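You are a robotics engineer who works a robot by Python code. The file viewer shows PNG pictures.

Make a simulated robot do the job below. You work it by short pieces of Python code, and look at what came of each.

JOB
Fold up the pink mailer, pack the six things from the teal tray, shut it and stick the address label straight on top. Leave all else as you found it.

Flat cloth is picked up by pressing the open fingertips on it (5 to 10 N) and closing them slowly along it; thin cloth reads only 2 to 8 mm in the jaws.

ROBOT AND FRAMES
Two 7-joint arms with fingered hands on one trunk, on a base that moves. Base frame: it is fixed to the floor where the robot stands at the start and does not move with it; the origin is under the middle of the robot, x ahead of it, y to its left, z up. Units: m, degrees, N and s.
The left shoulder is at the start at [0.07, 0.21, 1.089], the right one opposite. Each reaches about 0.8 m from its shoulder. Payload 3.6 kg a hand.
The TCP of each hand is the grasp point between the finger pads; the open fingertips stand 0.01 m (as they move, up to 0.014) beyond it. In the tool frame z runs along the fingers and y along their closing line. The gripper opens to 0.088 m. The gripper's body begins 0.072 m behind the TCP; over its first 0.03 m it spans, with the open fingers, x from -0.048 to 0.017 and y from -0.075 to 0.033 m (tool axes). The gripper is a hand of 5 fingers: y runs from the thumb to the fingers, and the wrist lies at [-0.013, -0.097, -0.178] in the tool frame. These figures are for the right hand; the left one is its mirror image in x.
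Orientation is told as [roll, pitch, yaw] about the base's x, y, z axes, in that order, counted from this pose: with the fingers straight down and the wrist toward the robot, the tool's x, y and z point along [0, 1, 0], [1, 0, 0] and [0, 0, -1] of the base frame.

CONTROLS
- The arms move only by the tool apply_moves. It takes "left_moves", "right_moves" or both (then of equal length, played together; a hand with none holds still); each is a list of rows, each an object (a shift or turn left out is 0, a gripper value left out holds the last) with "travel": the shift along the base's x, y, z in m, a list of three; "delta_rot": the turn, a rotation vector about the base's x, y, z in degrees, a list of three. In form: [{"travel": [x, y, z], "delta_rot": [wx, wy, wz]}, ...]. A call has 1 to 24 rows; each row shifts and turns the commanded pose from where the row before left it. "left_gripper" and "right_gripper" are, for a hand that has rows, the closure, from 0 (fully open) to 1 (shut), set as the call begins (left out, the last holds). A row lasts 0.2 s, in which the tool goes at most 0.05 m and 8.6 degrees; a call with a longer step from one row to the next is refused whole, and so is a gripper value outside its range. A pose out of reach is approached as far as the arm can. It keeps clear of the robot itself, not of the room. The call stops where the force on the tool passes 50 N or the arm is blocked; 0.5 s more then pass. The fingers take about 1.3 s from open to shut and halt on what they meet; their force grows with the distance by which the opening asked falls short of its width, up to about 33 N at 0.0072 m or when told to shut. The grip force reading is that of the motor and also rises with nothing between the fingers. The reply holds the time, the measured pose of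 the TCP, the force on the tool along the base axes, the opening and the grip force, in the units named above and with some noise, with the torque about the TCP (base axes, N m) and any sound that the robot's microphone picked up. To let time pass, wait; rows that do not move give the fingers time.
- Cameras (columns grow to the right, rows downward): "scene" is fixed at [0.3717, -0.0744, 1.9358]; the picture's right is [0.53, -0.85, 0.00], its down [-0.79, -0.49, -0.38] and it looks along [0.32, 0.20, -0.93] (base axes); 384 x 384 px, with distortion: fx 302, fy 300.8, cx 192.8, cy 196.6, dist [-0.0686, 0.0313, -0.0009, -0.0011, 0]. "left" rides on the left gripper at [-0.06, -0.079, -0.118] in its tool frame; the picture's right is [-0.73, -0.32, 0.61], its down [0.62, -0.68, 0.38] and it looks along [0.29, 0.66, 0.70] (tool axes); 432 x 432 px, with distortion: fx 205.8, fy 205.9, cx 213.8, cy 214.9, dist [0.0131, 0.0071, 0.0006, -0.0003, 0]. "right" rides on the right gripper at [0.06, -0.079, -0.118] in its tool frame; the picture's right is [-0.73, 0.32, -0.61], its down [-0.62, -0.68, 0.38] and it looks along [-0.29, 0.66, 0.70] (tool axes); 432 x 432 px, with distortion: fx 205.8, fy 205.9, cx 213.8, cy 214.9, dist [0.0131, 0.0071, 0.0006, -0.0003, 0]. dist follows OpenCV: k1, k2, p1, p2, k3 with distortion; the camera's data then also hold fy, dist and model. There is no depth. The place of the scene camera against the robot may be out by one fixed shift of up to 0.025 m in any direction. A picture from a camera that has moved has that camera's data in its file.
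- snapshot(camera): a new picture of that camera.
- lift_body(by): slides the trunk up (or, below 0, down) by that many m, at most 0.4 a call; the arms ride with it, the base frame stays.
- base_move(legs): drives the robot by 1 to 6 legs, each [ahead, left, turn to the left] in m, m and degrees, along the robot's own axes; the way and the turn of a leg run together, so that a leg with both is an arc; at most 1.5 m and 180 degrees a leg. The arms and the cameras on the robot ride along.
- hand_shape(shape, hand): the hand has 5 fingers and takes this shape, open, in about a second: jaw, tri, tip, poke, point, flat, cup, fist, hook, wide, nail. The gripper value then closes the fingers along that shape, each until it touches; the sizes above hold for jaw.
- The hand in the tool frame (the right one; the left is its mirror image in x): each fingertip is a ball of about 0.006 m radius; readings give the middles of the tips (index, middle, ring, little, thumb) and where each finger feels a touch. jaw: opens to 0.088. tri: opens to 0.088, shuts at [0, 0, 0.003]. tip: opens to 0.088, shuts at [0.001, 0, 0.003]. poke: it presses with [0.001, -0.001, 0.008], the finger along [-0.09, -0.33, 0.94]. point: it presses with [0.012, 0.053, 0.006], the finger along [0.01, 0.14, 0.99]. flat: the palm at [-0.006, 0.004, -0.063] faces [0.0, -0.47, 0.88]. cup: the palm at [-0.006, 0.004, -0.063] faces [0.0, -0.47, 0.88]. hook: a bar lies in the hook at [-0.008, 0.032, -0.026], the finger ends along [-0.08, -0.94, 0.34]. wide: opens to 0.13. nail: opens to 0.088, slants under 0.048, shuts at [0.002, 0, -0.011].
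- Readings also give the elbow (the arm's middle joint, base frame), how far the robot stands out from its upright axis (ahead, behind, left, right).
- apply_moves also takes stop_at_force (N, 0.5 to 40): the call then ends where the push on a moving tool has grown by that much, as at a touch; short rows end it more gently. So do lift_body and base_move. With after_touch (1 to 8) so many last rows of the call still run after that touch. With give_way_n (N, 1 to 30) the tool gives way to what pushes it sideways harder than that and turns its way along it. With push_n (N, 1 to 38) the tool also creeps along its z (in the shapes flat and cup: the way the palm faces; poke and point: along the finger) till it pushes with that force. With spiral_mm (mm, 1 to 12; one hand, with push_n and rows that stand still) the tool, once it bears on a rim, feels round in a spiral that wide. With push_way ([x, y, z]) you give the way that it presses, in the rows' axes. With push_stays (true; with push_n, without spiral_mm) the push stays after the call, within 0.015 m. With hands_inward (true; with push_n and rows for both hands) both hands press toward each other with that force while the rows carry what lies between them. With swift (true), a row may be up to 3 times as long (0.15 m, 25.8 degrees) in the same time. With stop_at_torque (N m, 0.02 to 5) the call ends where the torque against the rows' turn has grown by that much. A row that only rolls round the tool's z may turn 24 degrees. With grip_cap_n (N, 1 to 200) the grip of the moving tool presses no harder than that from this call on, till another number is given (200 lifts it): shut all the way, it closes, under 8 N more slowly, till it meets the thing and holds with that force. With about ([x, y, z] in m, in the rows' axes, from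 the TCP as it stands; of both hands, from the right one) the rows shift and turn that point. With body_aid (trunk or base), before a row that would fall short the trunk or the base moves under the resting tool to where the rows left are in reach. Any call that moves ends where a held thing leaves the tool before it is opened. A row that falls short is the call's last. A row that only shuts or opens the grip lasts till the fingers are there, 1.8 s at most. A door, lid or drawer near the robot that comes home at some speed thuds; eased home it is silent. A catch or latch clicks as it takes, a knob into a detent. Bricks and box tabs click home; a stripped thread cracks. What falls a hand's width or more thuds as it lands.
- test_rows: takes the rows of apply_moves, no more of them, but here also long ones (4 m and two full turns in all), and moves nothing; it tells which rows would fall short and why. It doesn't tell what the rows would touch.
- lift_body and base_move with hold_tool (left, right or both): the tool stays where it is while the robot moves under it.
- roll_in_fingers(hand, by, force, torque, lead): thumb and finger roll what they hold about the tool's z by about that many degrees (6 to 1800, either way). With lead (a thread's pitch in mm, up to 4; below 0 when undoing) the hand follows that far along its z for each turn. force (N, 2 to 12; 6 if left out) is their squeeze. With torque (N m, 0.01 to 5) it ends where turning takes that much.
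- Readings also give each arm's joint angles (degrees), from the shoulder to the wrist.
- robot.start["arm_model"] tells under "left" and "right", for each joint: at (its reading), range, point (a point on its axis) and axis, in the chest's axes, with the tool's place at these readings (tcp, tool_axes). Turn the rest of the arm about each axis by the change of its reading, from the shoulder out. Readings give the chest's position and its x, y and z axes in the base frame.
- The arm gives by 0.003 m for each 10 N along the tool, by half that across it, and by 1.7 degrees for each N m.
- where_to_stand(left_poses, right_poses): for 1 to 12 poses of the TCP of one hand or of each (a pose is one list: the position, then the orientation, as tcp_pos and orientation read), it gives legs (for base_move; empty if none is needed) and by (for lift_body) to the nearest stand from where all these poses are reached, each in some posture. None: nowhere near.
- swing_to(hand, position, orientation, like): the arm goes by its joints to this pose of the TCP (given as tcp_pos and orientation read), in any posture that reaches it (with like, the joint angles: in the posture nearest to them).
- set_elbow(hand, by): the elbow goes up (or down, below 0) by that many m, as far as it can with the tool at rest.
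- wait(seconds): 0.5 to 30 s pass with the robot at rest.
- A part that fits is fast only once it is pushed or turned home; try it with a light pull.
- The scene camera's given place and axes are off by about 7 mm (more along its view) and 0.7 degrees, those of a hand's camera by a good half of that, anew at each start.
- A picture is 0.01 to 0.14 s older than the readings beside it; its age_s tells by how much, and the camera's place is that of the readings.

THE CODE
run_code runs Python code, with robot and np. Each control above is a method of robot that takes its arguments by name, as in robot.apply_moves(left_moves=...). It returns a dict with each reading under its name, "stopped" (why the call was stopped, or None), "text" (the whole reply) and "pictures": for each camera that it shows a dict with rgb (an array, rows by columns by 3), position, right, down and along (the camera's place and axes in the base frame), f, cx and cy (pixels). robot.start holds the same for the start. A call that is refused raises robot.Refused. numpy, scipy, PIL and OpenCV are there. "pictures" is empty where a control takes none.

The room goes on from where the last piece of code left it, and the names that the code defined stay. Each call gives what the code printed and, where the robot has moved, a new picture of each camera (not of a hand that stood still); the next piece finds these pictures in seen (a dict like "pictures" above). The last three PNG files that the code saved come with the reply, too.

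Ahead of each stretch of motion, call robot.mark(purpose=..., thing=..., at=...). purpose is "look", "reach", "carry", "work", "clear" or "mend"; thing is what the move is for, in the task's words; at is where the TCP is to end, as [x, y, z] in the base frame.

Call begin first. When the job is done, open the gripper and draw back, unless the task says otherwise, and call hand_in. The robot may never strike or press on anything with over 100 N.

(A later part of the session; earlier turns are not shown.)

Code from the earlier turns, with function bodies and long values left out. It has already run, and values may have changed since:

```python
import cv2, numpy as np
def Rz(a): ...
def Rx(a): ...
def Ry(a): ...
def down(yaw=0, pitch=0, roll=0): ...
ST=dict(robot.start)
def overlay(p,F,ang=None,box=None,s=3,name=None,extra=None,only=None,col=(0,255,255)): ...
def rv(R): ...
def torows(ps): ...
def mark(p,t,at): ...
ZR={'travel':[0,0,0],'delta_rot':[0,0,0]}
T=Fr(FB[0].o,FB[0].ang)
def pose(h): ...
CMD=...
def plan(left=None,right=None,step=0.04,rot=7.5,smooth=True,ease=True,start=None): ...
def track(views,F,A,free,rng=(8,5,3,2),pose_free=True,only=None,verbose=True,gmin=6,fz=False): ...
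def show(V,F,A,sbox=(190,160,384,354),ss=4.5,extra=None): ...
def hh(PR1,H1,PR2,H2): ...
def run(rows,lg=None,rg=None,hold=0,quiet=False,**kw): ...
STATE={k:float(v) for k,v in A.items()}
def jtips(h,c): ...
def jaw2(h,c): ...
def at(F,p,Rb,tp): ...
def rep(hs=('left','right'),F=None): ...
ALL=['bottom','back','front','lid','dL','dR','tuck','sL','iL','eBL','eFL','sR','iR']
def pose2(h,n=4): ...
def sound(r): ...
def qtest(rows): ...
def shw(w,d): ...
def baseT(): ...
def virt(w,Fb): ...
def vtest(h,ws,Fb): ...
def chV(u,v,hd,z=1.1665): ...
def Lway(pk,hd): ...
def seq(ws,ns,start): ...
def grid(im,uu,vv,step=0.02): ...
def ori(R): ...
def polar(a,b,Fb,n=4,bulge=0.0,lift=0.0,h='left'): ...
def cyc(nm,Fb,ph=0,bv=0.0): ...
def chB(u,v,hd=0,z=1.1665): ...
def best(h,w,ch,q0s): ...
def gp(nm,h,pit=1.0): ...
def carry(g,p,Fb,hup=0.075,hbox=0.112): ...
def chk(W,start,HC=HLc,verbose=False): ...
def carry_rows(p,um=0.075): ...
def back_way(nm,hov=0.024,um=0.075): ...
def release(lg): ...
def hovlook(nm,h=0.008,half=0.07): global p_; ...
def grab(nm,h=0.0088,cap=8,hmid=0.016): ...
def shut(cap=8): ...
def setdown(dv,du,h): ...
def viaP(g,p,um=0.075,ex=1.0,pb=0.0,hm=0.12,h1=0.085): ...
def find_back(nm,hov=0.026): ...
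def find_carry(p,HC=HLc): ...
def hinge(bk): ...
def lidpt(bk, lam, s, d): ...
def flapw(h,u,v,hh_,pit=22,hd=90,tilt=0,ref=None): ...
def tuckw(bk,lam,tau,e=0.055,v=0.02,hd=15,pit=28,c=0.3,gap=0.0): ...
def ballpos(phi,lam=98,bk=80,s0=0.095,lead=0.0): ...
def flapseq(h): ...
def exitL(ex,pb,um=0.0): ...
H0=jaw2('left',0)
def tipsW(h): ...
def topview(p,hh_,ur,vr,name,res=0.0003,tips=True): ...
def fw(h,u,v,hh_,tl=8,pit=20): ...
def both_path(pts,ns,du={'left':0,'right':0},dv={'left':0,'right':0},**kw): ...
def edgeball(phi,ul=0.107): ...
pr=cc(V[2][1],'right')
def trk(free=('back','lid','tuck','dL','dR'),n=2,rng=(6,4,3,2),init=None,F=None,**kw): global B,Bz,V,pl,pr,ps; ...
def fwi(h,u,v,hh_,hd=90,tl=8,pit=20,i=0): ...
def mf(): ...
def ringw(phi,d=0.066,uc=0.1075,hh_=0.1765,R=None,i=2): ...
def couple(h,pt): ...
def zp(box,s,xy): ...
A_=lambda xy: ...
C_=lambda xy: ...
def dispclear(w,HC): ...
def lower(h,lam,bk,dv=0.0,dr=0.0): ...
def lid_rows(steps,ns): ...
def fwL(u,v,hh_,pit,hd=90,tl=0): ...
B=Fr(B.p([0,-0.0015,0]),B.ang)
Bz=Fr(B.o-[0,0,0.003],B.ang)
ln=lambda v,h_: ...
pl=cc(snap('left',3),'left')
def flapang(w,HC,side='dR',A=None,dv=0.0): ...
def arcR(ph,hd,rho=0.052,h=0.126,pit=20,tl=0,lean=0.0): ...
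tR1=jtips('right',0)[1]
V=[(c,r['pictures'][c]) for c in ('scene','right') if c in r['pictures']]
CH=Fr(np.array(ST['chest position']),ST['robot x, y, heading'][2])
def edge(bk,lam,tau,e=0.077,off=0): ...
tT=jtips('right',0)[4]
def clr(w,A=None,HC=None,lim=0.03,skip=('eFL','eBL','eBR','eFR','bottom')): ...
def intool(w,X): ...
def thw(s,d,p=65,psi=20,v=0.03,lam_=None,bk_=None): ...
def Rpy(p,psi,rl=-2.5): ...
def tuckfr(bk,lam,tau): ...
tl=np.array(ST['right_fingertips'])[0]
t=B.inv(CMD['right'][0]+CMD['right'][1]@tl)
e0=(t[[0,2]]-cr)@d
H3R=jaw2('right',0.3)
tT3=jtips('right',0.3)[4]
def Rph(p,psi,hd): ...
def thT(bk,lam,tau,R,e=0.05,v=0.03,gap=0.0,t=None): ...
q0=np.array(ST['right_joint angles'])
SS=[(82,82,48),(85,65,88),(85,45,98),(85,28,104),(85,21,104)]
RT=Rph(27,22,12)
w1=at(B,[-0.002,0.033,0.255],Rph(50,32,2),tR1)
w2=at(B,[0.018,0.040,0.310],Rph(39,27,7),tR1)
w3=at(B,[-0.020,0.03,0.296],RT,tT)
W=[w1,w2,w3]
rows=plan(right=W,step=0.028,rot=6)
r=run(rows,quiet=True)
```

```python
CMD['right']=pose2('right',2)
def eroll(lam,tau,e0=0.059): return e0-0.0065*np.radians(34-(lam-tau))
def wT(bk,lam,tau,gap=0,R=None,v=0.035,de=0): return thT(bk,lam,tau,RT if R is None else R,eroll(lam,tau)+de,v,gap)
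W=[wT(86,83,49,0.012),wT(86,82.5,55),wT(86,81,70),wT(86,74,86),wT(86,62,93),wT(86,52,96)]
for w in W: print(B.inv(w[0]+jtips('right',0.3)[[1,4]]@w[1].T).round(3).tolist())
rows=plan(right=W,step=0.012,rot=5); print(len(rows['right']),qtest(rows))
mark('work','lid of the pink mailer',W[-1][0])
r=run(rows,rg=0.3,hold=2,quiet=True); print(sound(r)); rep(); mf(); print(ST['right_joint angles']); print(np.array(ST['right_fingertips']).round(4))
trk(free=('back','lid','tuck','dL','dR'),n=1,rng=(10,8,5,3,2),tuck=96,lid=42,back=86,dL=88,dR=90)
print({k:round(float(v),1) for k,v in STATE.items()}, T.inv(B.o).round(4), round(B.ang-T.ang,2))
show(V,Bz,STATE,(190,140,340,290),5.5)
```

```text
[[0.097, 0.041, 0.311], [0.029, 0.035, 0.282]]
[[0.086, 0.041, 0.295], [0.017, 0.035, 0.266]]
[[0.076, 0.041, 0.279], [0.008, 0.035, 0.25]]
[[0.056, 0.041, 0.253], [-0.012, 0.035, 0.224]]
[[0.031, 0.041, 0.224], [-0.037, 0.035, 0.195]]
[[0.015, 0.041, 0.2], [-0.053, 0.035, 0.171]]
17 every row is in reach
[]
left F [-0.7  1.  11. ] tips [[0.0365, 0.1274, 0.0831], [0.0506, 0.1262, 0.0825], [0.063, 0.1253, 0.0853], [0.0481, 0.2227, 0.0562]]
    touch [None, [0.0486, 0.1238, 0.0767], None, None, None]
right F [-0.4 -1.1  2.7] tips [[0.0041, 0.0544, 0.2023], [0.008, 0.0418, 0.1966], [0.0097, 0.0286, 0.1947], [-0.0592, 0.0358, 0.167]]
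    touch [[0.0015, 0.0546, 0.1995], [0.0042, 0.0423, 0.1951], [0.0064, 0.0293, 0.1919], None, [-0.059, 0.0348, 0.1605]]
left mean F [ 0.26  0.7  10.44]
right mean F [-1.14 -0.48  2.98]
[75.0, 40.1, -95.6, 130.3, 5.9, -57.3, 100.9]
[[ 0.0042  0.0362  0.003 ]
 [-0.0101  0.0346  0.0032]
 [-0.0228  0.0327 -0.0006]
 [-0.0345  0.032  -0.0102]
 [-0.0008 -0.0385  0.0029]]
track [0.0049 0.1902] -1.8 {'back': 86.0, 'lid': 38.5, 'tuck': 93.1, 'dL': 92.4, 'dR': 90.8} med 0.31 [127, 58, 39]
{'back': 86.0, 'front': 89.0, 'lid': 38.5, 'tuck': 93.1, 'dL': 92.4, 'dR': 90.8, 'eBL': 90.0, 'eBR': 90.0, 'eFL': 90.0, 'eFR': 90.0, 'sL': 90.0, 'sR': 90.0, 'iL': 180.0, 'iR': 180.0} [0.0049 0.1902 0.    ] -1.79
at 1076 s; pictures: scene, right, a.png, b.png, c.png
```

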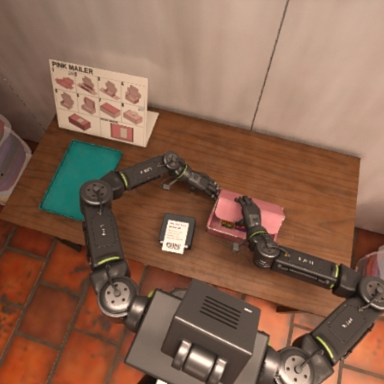

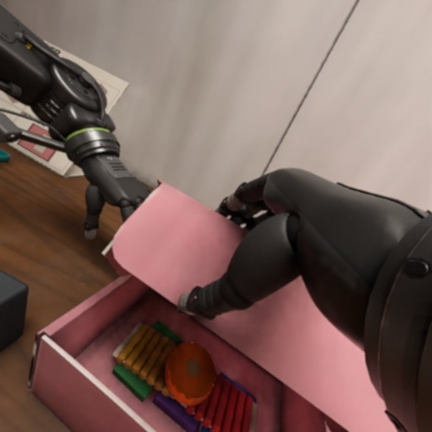

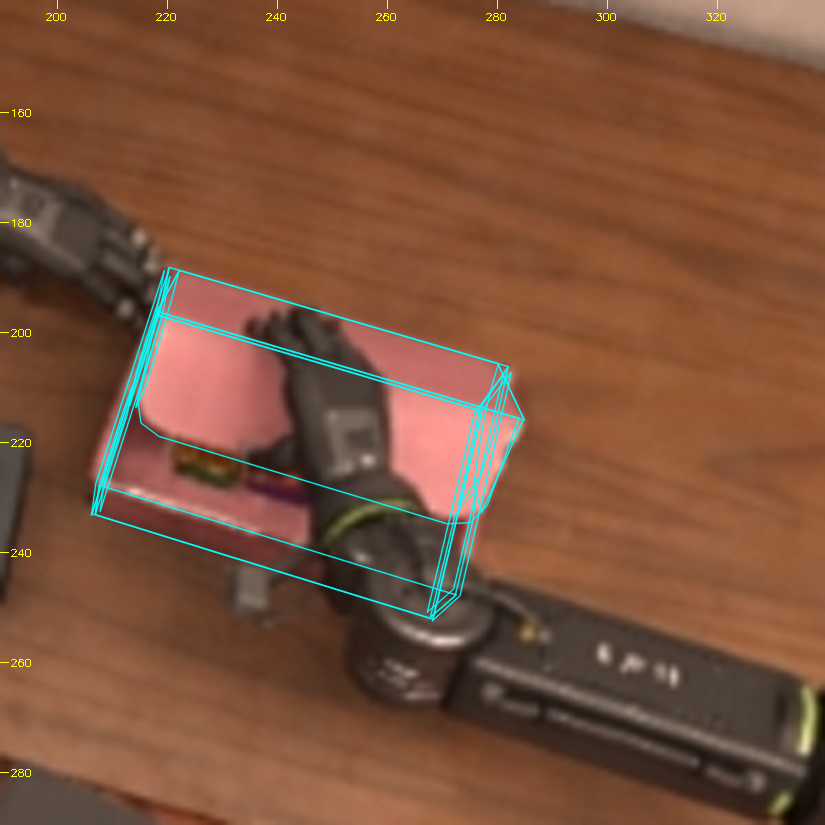

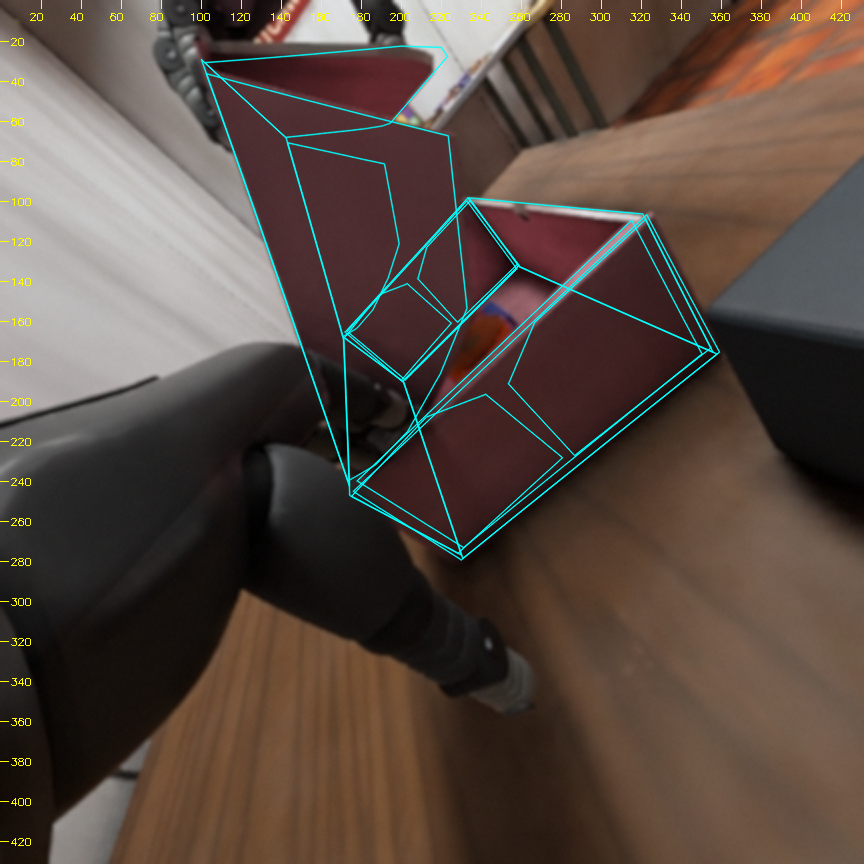

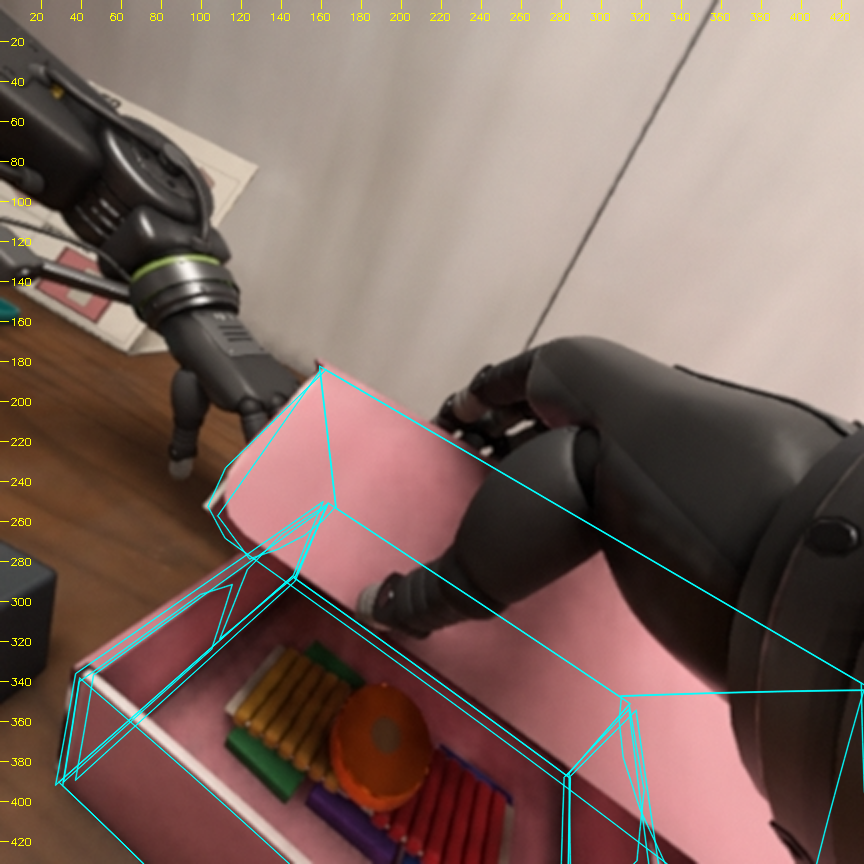

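```python
Bn,An=track(V,Bz,{**STATE,'tuck':101,'lid':39},['back','lid','tuck','dL','dR'],only=ALL,rng=(4,3,2))
show(V,Bn,An,(190,140,340,290),5.5)
ft=np.array(ST['right_fingertips']); wa_=pose('right'); X=B.inv(wa_[0]+ft@wa_[1].T)
bk=An['back']; lam=180-bk-An['lid']; tau=An['tuck']; cr,d,n=tuckfr(bk,lam,tau); l=np.radians(lam)
print('lam',lam,'fingers s,n',[(round((x[[0,2]]-hinge(bk))@[-np.cos(l),np.sin(l)],4),round((x[[0,2]]-hinge(bk))@[np.sin(l),np.cos(l)],4)) for x in X[:3]],'thumb e,n',(X[4,[0,2]]-cr)@d,(X[4,[0,2]]-cr)@n)
print('err',B.inv(wa_[0])-B.inv(CMD['right'][0]))
```

```text
track [0.0047 0.19  ] -1.8 {'back': 85.9, 'lid': 38.6, 'tuck': 100.6, 'dL': 93.1, 'dR': 91.4} med 0.32 [139, 51, 38]
lam 55.40148558572121 fingers s,n [(np.float64(0.1521), np.float64(0.005)), (np.float64(0.1452), np.float64(0.005)), (np.float64(0.1426), np.float64(0.0053))] thumb e,n 0.06601534715120162 0.012246374549382752
err [-0.0054  0.0013 -0.0016]
at 1076 s; pictures: a.png, b.png, c.png
```

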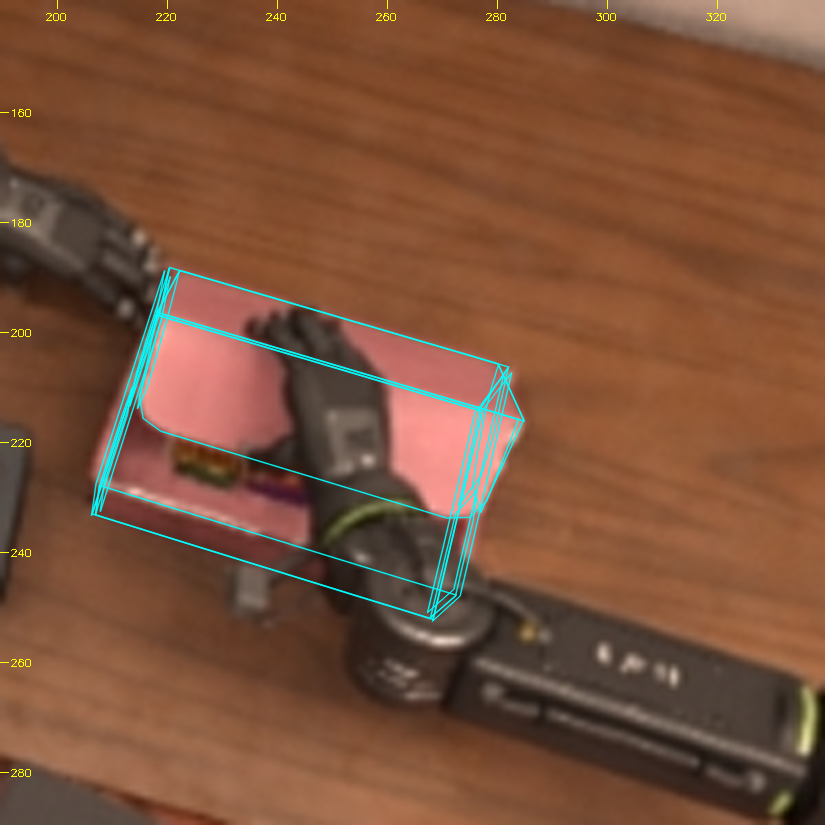

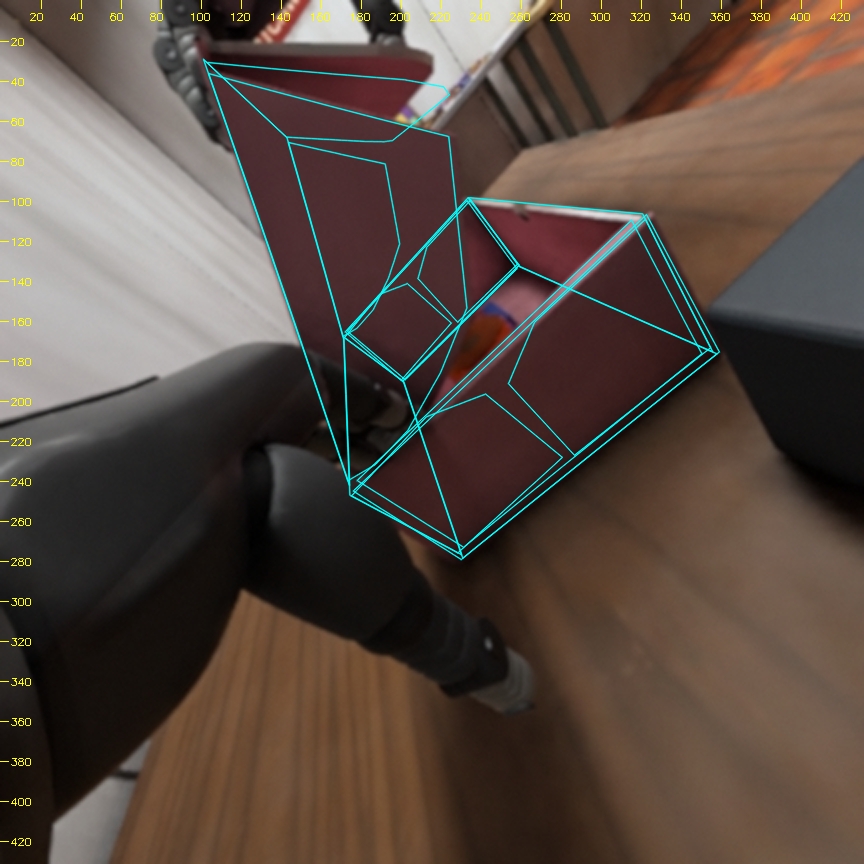

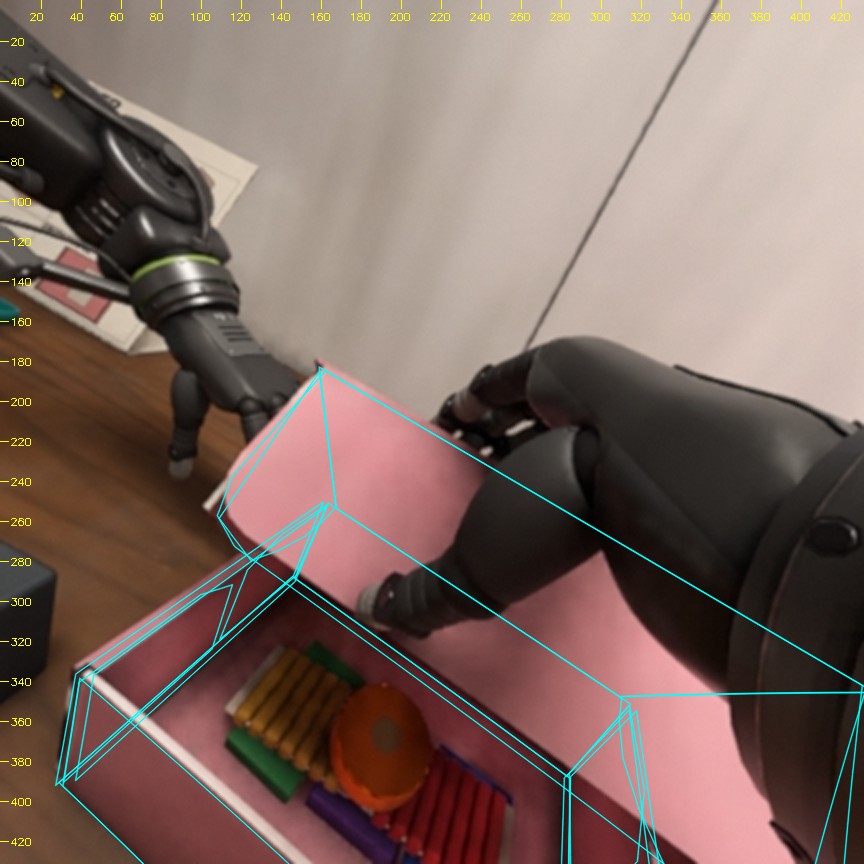

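```python
def both(bk,lam,tau,R,c,v=0.036,nf=0.005,nt=0.008,tips=None):
    J=jtips('right',c) if tips is None else tips; f=(R@J[1])[[0,2]]; t=(R@J[4])[[0,2]]
    l=np.radians(lam); nl=np.array([np.sin(l),np.cos(l)]); cr,d,n=tuckfr(bk,lam,tau)
    P=np.linalg.solve(np.array([nl,n]),[nf+nl@(hinge(bk)-f),nt+n@(cr-t)])
    s=(P+f-hinge(bk))@[-np.cos(l),np.sin(l)]; e=(P+t-cr)@d
    return (B.p([P[0],v-(R@J[4])[1],P[1]]),B.r(R)),round(s,4),round(e,4)
ER=B.inv(wa_[0])-B.inv(CMD['right'][0])
print(both(86,55.4,96.9,RT,0.3)[1:],B.inv(both(86,55.4,96.9,RT,0.3)[0][0])-B.inv(wa_[0]))
W=[]
for lam_,tau,p in[(52,98,28),(43,101,32),(34,104,36)]:
    w,s,e=both(86,lam_,tau,Rph(p,23,12),0.42); W.append(shw(w,-ER)); print(lam_,s,e,B.inv(w[0]+jtips('right',.42)[[1,4]]@w[1].T).round(3).tolist(),(B.inv(W[-1][0])-B.inv(CMD['right'][0])).round(4))
for lam_,tau,p in[(27,104,37),(21,102,38)]:
    w,s,e=both(86,lam_,tau,Rph(p,23,12),0.42); print(lam_,s,e,B.inv(w[0]+jtips('right',.42)[[1,4]]@w[1].T).round(3).tolist(),best('right',w,CH,[np.array(ST['right_joint angles'])]))
rows=plan(right=W,step=0.008,rot=4); print(len(rows['right']),qtest(rows))
```

```text
(np.float64(0.1444), np.float64(0.0673)) [-0.001  -0.0003 -0.0023]
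52 0.1433 0.0564 [[0.002, 0.04, 0.19], [-0.057, 0.036, 0.165]] [-0.0027 -0.0015 -0.006 ]
43 0.1352 0.0549 [[-0.009, 0.04, 0.17], [-0.066, 0.036, 0.14]] [-0.0132 -0.0017 -0.0282]
34 0.1276 0.053 [[-0.017, 0.04, 0.15], [-0.071, 0.036, 0.116]] [-0.0198 -0.002  -0.0507]
27 0.1224 0.0498 [[-0.021, 0.039, 0.134], [-0.074, 0.036, 0.1]] ([35, 40, -74, 127, -22, -47, 88], 0.32)
21 0.1201 0.0466 [[-0.024, 0.039, 0.122], [-0.077, 0.036, 0.087]] ([27, 38, -68, 125, -25, -43, 84], 0.327)
8 every row is in reach
at 1076 s; pictures: scene
```

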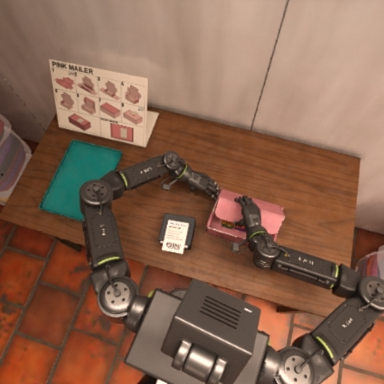

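```python
mark('work','lid of the pink mailer',W[-1][0])
r=run(rows,rg=0.42,hold=2,quiet=True); print(sound(r)); rep(); mf(); print(r['right_opening'],r['right_finger_force']); print(np.array(ST['right_fingertips']).round(4))
trk(free=('back','lid','tuck'),n=1,rng=(8,5,3,2),tuck=104,lid=60,back=86,dL=90,dR=91)
print({k:round(float(v),1) for k,v in STATE.items()}, T.inv(B.o).round(4), round(B.ang-T.ang,2))
show(V,Bz,STATE,(190,150,340,300),5.5)
```

```text
[]
left F [ 1.5 -0.3  9.6] tips [[0.0374, 0.1269, 0.0836], [0.0513, 0.1264, 0.0824], [0.064, 0.125, 0.0858], [0.0484, 0.2224, 0.057]]
    touch [None, [0.0491, 0.1226, 0.0773], None, None, None]
right F [-8.2 -2.  11. ] tips [[-0.0228, 0.0524, 0.1607], [-0.0151, 0.0401, 0.1565], [-0.0123, 0.0281, 0.1541], [-0.0788, 0.0338, 0.1143]]
    touch [[-0.0243, 0.0534, 0.1579], [-0.0189, 0.0407, 0.1529], [-0.0148, 0.0275, 0.1503], [-0.0155, 0.0095, 0.1521], [-0.0767, 0.0318, 0.1074]]
left mean F [1.44 0.09 8.89]
right mean F [-8.32 -2.69 11.06]
0.0607 14.1
[[ 0.0055  0.0349  0.0026]
 [-0.0095  0.0362  0.0031]
 [-0.0217  0.0348  0.0001]
 [-0.0342  0.0325 -0.0111]
 [-0.0006 -0.0399  0.002 ]]
track [0.0071 0.1888] -0.6 {'back': 80.8, 'lid': 63.5, 'tuck': 92.7} med 0.46 [160, 48, 24]
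{'back': 80.8, 'front': 89.0, 'lid': 63.5, 'tuck': 92.7, 'dL': 90.0, 'dR': 91.0, 'eBL': 90.0, 'eBR': 90.0, 'eFL': 90.0, 'eFR': 90.0, 'sL': 90.0, 'sR': 90.0, 'iL': 180.0, 'iR': 180.0} [0.0071 0.1888 0.    ] -0.63
at 1078 s; pictures: scene, right, a.png, b.png, c.png
```

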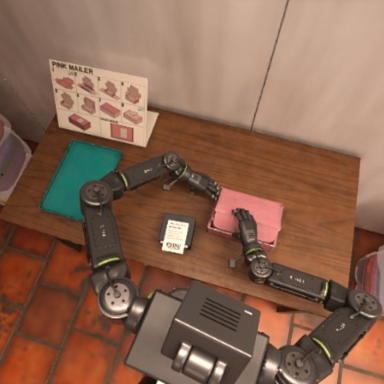

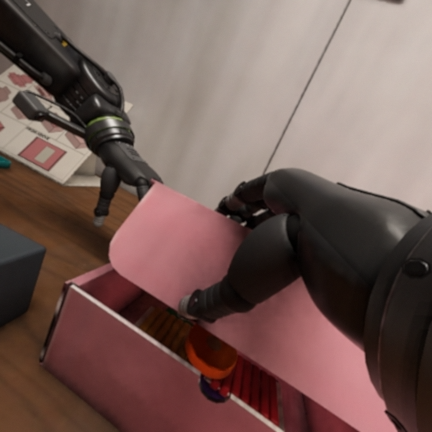

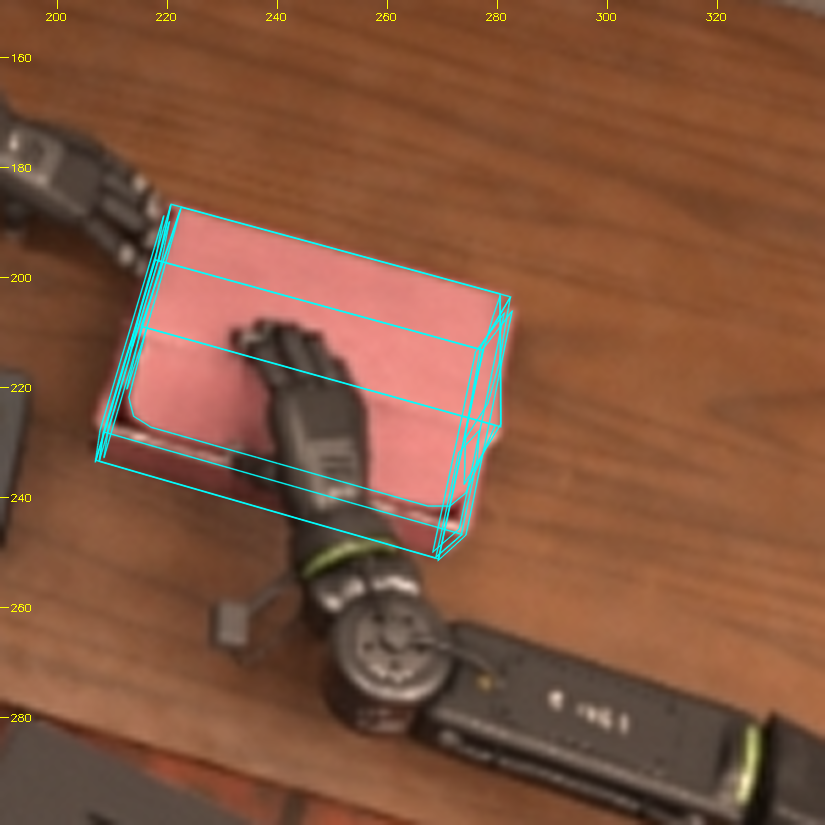

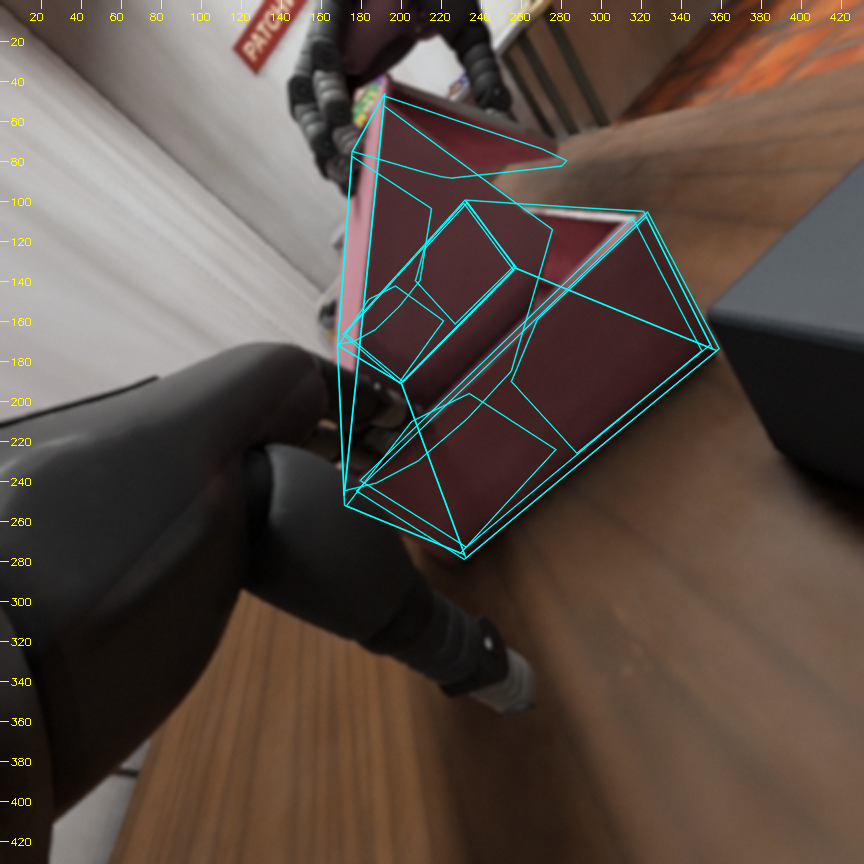

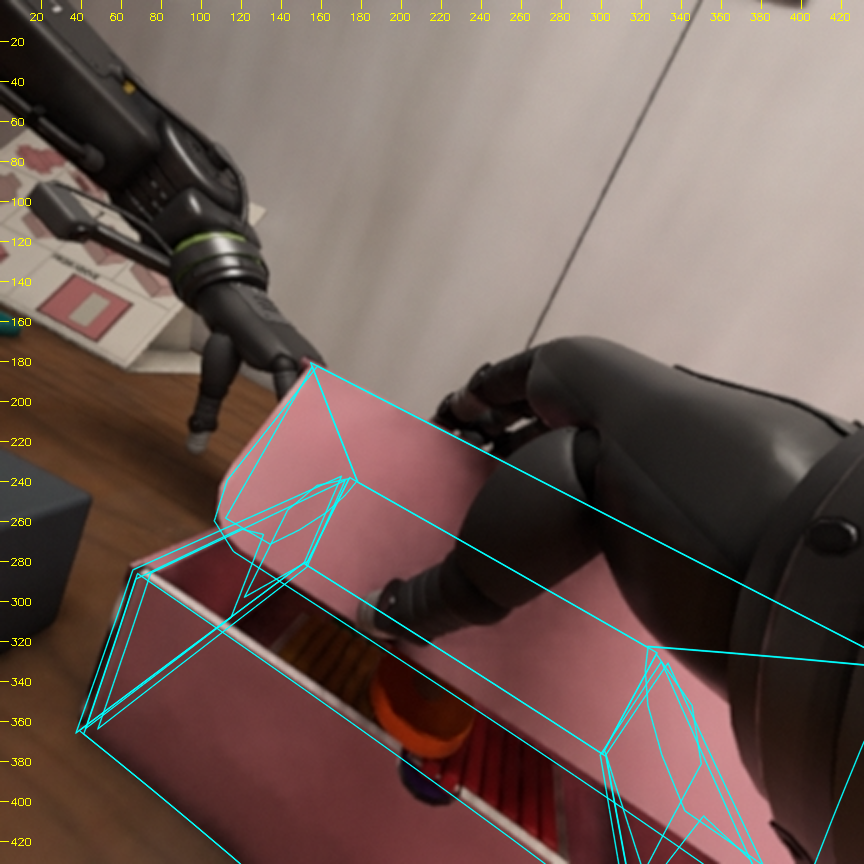

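```python
wa_=pose('right'); ft=np.array(ST['right_fingertips']); X=wa_[0]+ft@wa_[1].T
print(B.inv(X).round(4), 'err',B.inv(wa_[0])-B.inv(CMD['right'][0]), rv(wa_[1]@CMD['right'][1].T))
def circ(p,c,r=0.0065):
    d=c-p['position']; d/=np.linalg.norm(d); a=np.cross(d,[0,0,1]); a/=np.linalg.norm(a); b=np.cross(d,a)
    return [c+r*(np.cos(t)*a+np.sin(t)*b) for t in np.linspace(0,2*np.pi,12,endpoint=False)]
overlay(pr,None,None,(100,170,300,370),4.5,'a.png',extra=[circ(pr,x,0.0062) for x in X])
overlay(pl,None,None,(140,10,340,210),4.5,'b.png',extra=[circ(pl,x,0.0062) for x in X])
```

```text
[[-0.024   0.0542  0.1607]
 [-0.0165  0.0418  0.1565]
 [-0.014   0.0296  0.1541]
 [-0.0159  0.0131  0.1571]
 [-0.0803  0.0368  0.1143]] err [-0.0074  0.0013  0.002 ] [ 0.2419 -0.9312  0.5054]
at 1078 s; pictures: a.png, b.png
```

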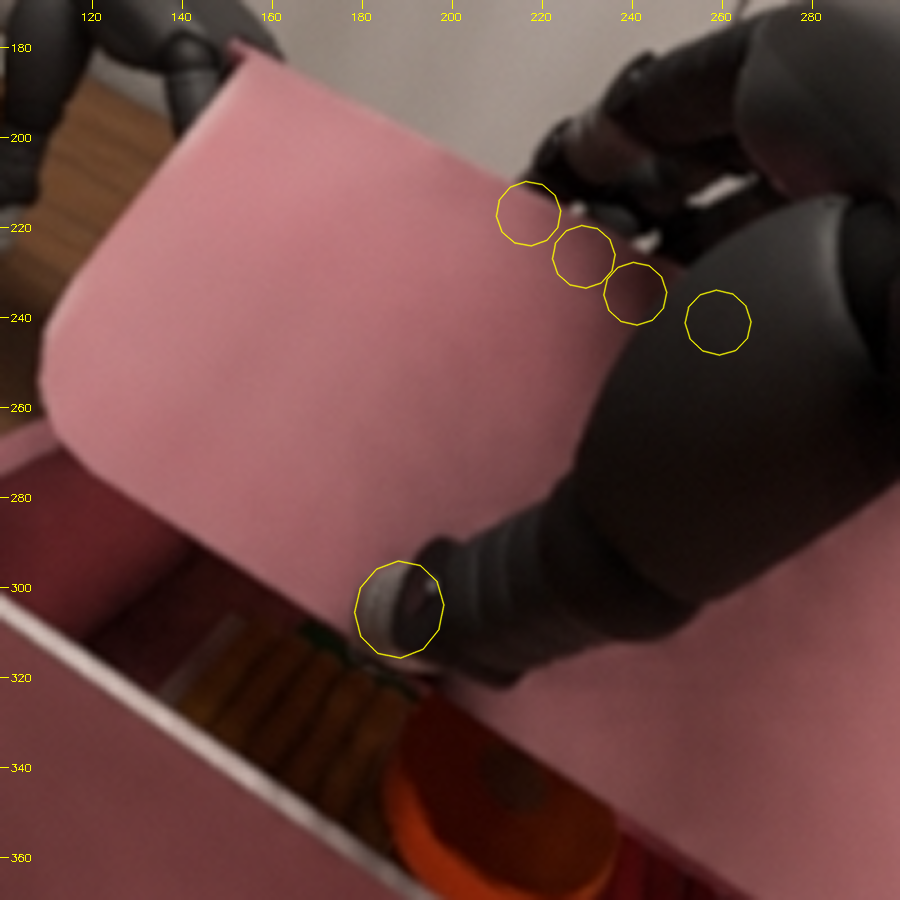

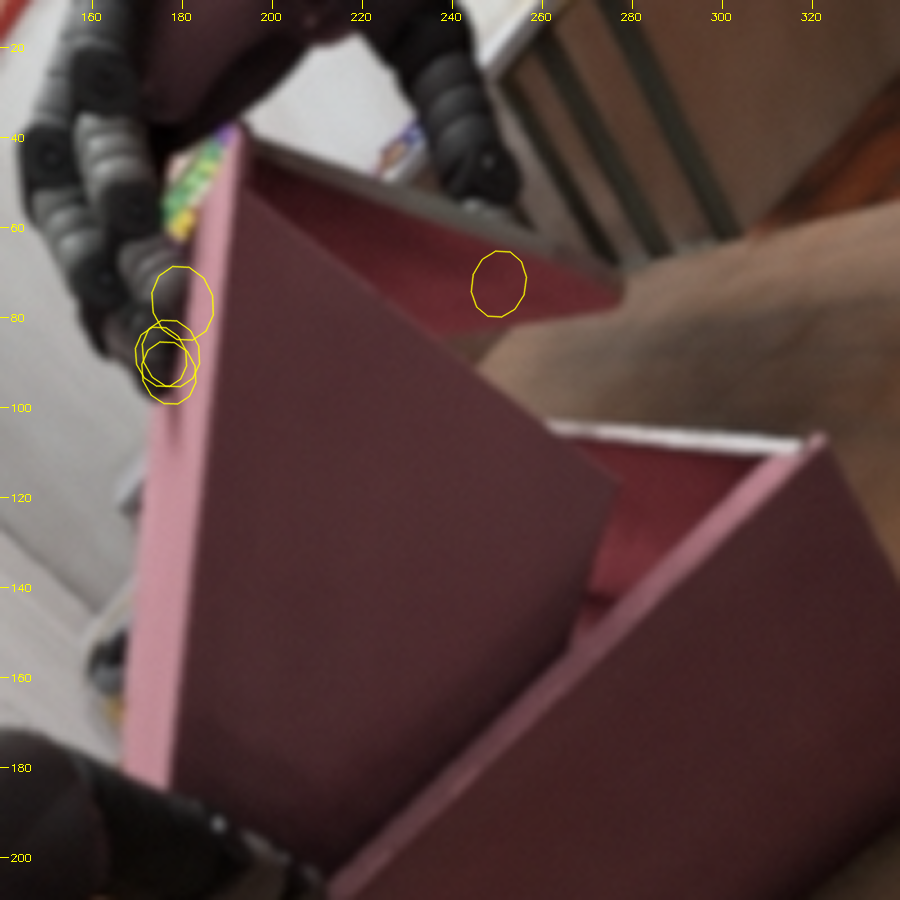

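```python
F=B.R.T@np.array(ST['right_mean force']); M=B.R.T@np.array(ST['right_moment']); P=B.inv(wa_[0])
print(F,B.R.T@np.array(ST['right_wrist_force']),M,P)
r0=np.cross(F,M)/(F@F); print('line through',(P+r0).round(4),'dir',(F/np.linalg.norm(F)).round(2),'pitch',F@M/(F@F))
for h_ in (0.107,0.13,0.152,0.166): print(h_,(P+r0+F*(h_-(P+r0)[2])/F[2]).round(4))
print(r['text'])
```

```text
[-8.3754 -2.5233 11.06  ] [-8.2024 -1.8656 11.    ] [-0.0429 -0.6006  0.07  ] [-0.0502  0.0427  0.1399]
line through [-0.0177  0.0432  0.1647] dir [-0.59 -0.18  0.78] pitch 0.013320384775352412
0.107 [0.026  0.0564 0.107 ]
0.13 [0.0085 0.0511 0.13  ]
0.152 [-0.0081  0.0461  0.152 ]
0.166 [-0.0187  0.0429  0.166 ]
time_s: 1077.9
left_tcp_pos: [0.774, 0.1364, 0.8557]
left_orientation: [0.5, -16.2, -79.3]
left_wrist_force: [1.5, 0.1, 9.6]
left_mean force: [1.37, 0.45, 8.89]
left_moment: [-0.42, -0.12, 0.11]
left_opening: 0.0877
left_finger_force: 0.0
left_shape: jaw
left_fingertips: [[-0.0045, 0.0501, 0.0021], [0.0093, 0.0494, 0.0032], [0.0221, 0.0509, 0.0002], [0.0368, 0.0483, -0.016], [0.0003, -0.0495, 0.0008]]
left_touch: [-, [0.0074, 0.0518, 0.0092], -, -, -]
left_joint angles: [76.9, 47.2, -101.2, 76.0, -34.1, 52.4, 88.3]
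left_elbow: [0.4965, 0.3422, 1.1098]
right_tcp_pos: [0.7174, -0.0188, 0.9245]
right_orientation: [23.0, -36.9, 26.8]
right_wrist_force: [-7.4, -4.0, 11.0]
right_mean force: [-7.39, -4.68, 11.06]
right_moment: [0.12, -0.59, 0.07]
right_opening: 0.0607
right_finger_force: 14.1
right_shape: jaw
right_fingertips: [[0.0055, 0.0349, 0.0026], [-0.0095, 0.0362, 0.0031], [-0.0217, 0.0348, 0.0001], [-0.0342, 0.0325, -0.0111], [-0.0006, -0.0399, 0.002]]
right_touch: [[0.0061, 0.0322, 0.0045], [-0.0085, 0.0312, 0.0043], [-0.0223, 0.0305, 0.0015], [-0.0367, 0.0279, -0.0092], [-0.0053, -0.0428, 0.007]]
right_joint angles: [60.6, 41.7, -98.2, 129.4, -23.4, -55.8, 107.7]
right_elbow: [0.6383, -0.4571, 1.0408]
right joints allow a turn about the tool's z of: [30.0, -320.0]
trunk travel left (down, up): [-0.704, 0.236]
robot x, y, heading: [0.2837, -0.118, 10.4]
stands out: [0.58, 0.267, 0.484, 0.458]
chest position: [0.2839, -0.1206, 1.1667]
chest axes: [[0.9835, 0.1808, 0.0008], [-0.1808, 0.9835, 0.0005], [-0.0007, -0.0006, 1.0]]
at 1078 s; pictures: none, as the robot has not moved
```

```python
ER=np.array([-0.0055,0.001,-0.0008])
w,s,e=both(82,36,103,Rph(18,21,12),0.40,v=0.036); print(s,e,B.inv(w[0]+jtips('right',.40)[[1,4]]@w[1].T).round(3).tolist())
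w=shw(w,-ER); print((B.inv(w[0])-B.inv(CMD['right'][0])).round(4))
rows={'right':[ZR]+torows(seq([w],[6],CMD['right']))}; print(qtest(rows))
mark('work','tuck flap of the pink mailer',w[0])
r=run(rows,rg=0.42,hold=2,quiet=True,grip_cap_n=6); print(sound(r)); rep(); mf(); print(r['right_opening'],r['right_finger_force']); print(np.array(ST['right_fingertips']).round(4),ST['right_touch'])
trk(free=('back','lid','tuck'),n=1,rng=(8,5,3,2),tuck=101,lid=61,back=82)
print({k:round(float(v),1) for k,v in STATE.items()}, T.inv(B.o).round(4), round(B.ang-T.ang,2))
show(V,Bz,STATE,(190,150,340,300),5.5)
```

```text
0.1147 0.0447 [[0.002, 0.041, 0.145], [-0.062, 0.036, 0.129]]
[ 0.0166 -0.0006  0.0037]
every row is in reach
[]
left F [1.7 0.1 9.1] tips [[0.0369, 0.128, 0.0826], [0.0509, 0.1266, 0.0815], [0.0634, 0.1255, 0.0849], [0.0499, 0.2231, 0.0559]]
    touch [None, [0.048, 0.1216, 0.0774], None, None, None]
right F [-3.9  0.4  3.5] tips [[-0.0023, 0.0547, 0.1496], [0.0036, 0.0433, 0.1459], [0.0068, 0.0293, 0.1434], [-0.0643, 0.0397, 0.1275]]
    touch [[-0.005, 0.0542, 0.146], [0.0027, 0.0434, 0.1403], None, None, [-0.0591, 0.0394, 0.1254]]
left mean F [1.51 0.23 9.46]
right mean F [-4.42  0.31  3.82]
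0.0552 5.4
[[ 0.0049  0.0313  0.0031]
 [-0.0083  0.0333  0.003 ]
 [-0.0226  0.0326  0.0001]
 [-0.0355  0.0325 -0.0099]
 [ 0.0032 -0.0362  0.004 ]] [[0.0041, 0.0276, 0.0056], [-0.0098, 0.0308, 0.0078], None, None, [0.0006, -0.0321, 0.0068]]
track [0.0092 0.1887] 0.2 {'back': 82.3, 'lid': 61.4, 'tuck': 100.5} med 0.48 [128, 62, 53]
{'back': 82.3, 'front': 89.0, 'lid': 61.4, 'tuck': 100.5, 'dL': 90.0, 'dR': 91.0, 'eBL': 90.0, 'eBR': 90.0, 'eFL': 90.0, 'eFR': 90.0, 'sL': 90.0, 'sR': 90.0, 'iL': 180.0, 'iR': 180.0} [0.0092 0.1887 0.    ] 0.2
at 1080 s; pictures: scene, right, a.png, b.png, c.png
```

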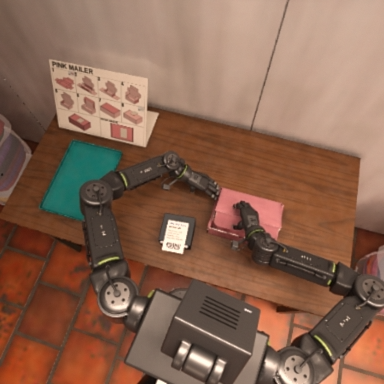

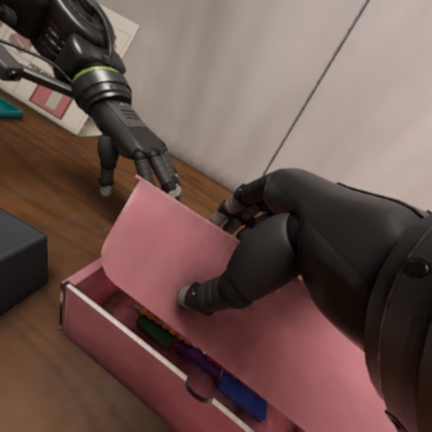

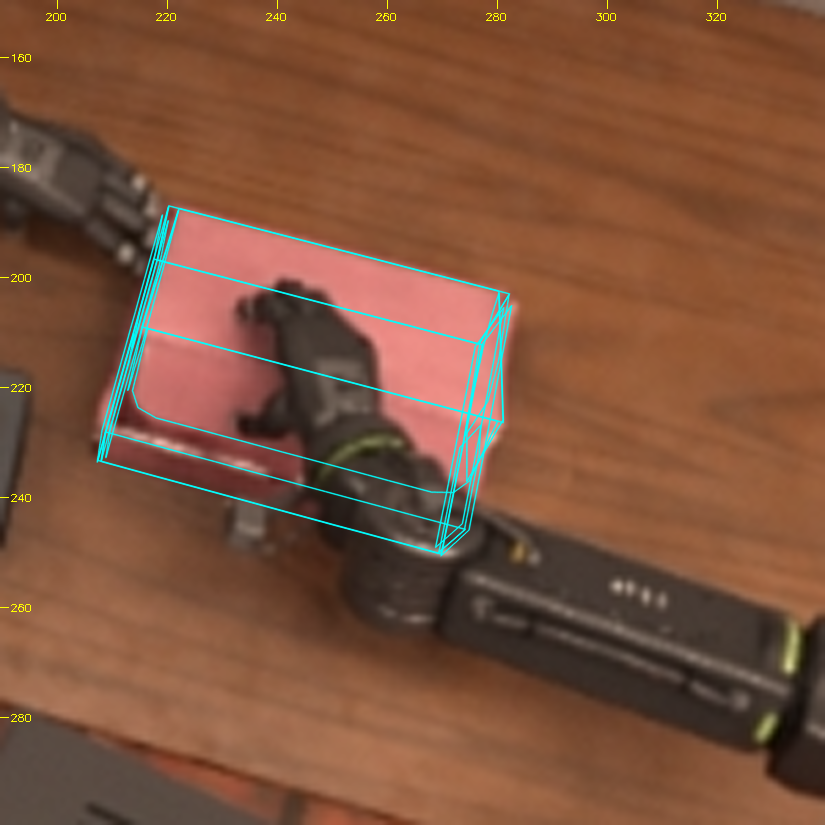

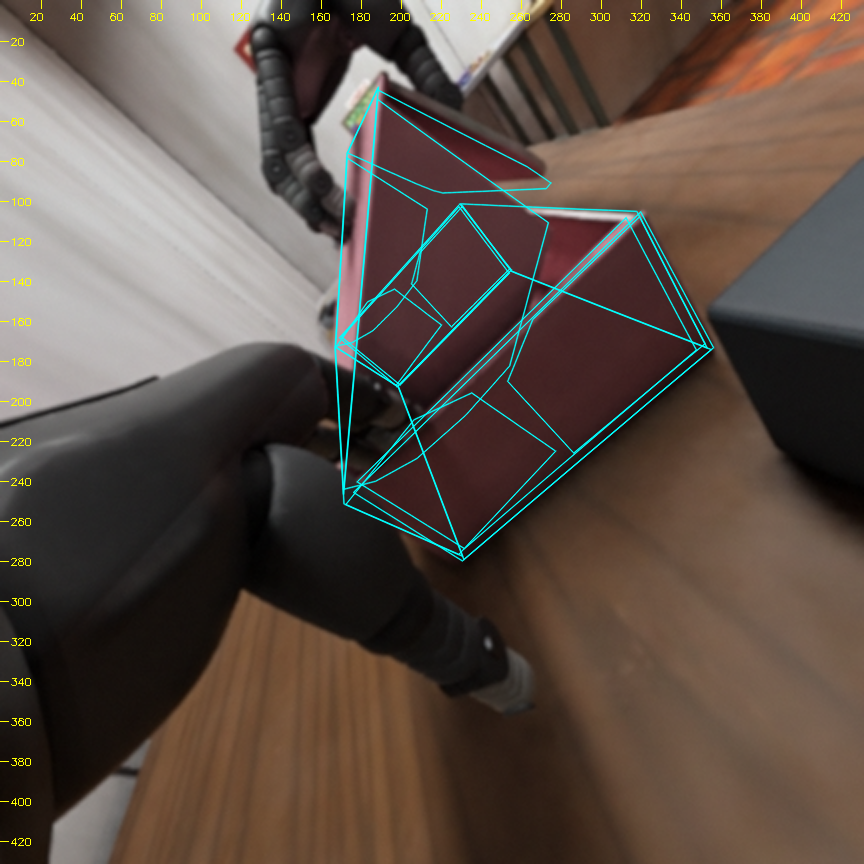

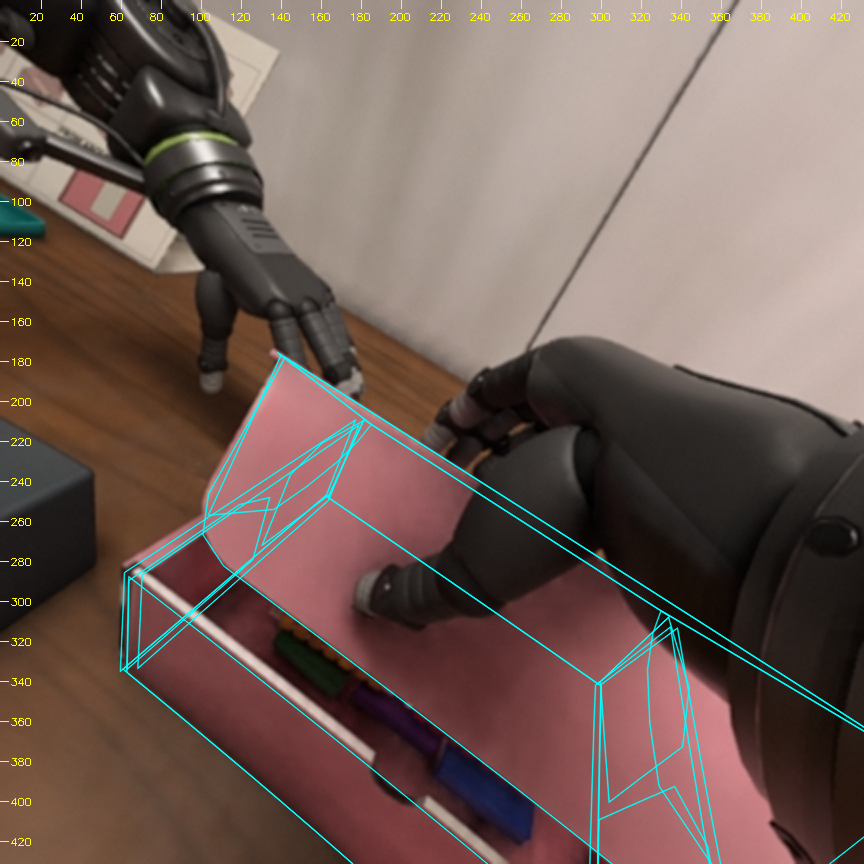

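```python
wa_=pose('right'); ft=np.array(ST['right_fingertips']); ER=B.inv(wa_[0])-B.inv(CMD['right'][0]); print('err',ER.round(4))
bk=STATE['back']; lam=180-bk-STATE['lid']
w0,s,e=both(bk,lam,100,Rph(18,21,12),0.4,v=0.039,tips=ft); print(lam,s,e,(B.inv(w0[0])-B.inv(wa_[0])).round(4))
OFF=B.inv(CMD['right'][0])-B.inv(w0[0])
w,s,e=both(bk,29,106,Rph(23,21,12),0.4,v=0.039,tips=ft); print(s,e); w=shw(w,OFF); print((B.inv(w[0])-B.inv(CMD['right'][0])).round(4))
rows={'right':torows(seq([w],[4],CMD['right']))}
mark('work','tuck flap of the pink mailer',w[0])
r=run(rows,quiet=True); print(sound(r)); rep(); print(r['right_opening'],r['right_finger_force'])
trk(free=('back','lid','tuck','front'),n=1,rng=(6,4,3,2),tuck=105,lid=180-bk-29)
print({k:round(float(v),1) for k,v in STATE.items()}, T.inv(B.o).round(4), round(B.ang-T.ang,2))
show(V,Bz,STATE,(190,150,340,300),5.5)
```

```text
err [-0.0043  0.0019 -0.0006]
36.25918895870971 0.1144 0.0494 [-0.0003 -0.0015 -0.0004]
0.1074 0.0479
[-0.0017 -0.0003 -0.0182]
[]
left F [1.4 0.1 9.2] tips [[0.0365, 0.1275, 0.0824], [0.0504, 0.126, 0.0813], [0.0629, 0.1246, 0.0846], [0.0509, 0.2225, 0.0557]]
    touch [None, [0.0468, 0.1215, 0.0771], None, None, None]
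right F [-5.   1.   5.8] tips [[-0.0081, 0.054, 0.1364], [-0.0013, 0.0425, 0.133], [0.0015, 0.0287, 0.1303], [-0.0681, 0.0397, 0.1088]]
    touch [[-0.0102, 0.0529, 0.1324], [-0.0013, 0.0422, 0.127], [0.0, 0.0286, 0.1264], None, [-0.0629, 0.0389, 0.1088]]
0.0558 5.2
track [0.0092 0.189 ] 0.2 {'back': 82.3, 'lid': 67.6, 'tuck': 103.7, 'front': 89.8} med 0.34 [124, 54, 56]
{'back': 82.3, 'front': 89.8, 'lid': 67.6, 'tuck': 103.7, 'dL': 90.0, 'dR': 91.0, 'eBL': 90.0, 'eBR': 90.0, 'eFL': 90.0, 'eFR': 90.0, 'sL': 90.0, 'sR': 90.0, 'iL': 180.0, 'iR': 180.0} [0.0092 0.189  0.    ] 0.23
at 1081 s; pictures: scene, right, a.png, b.png, c.png
```

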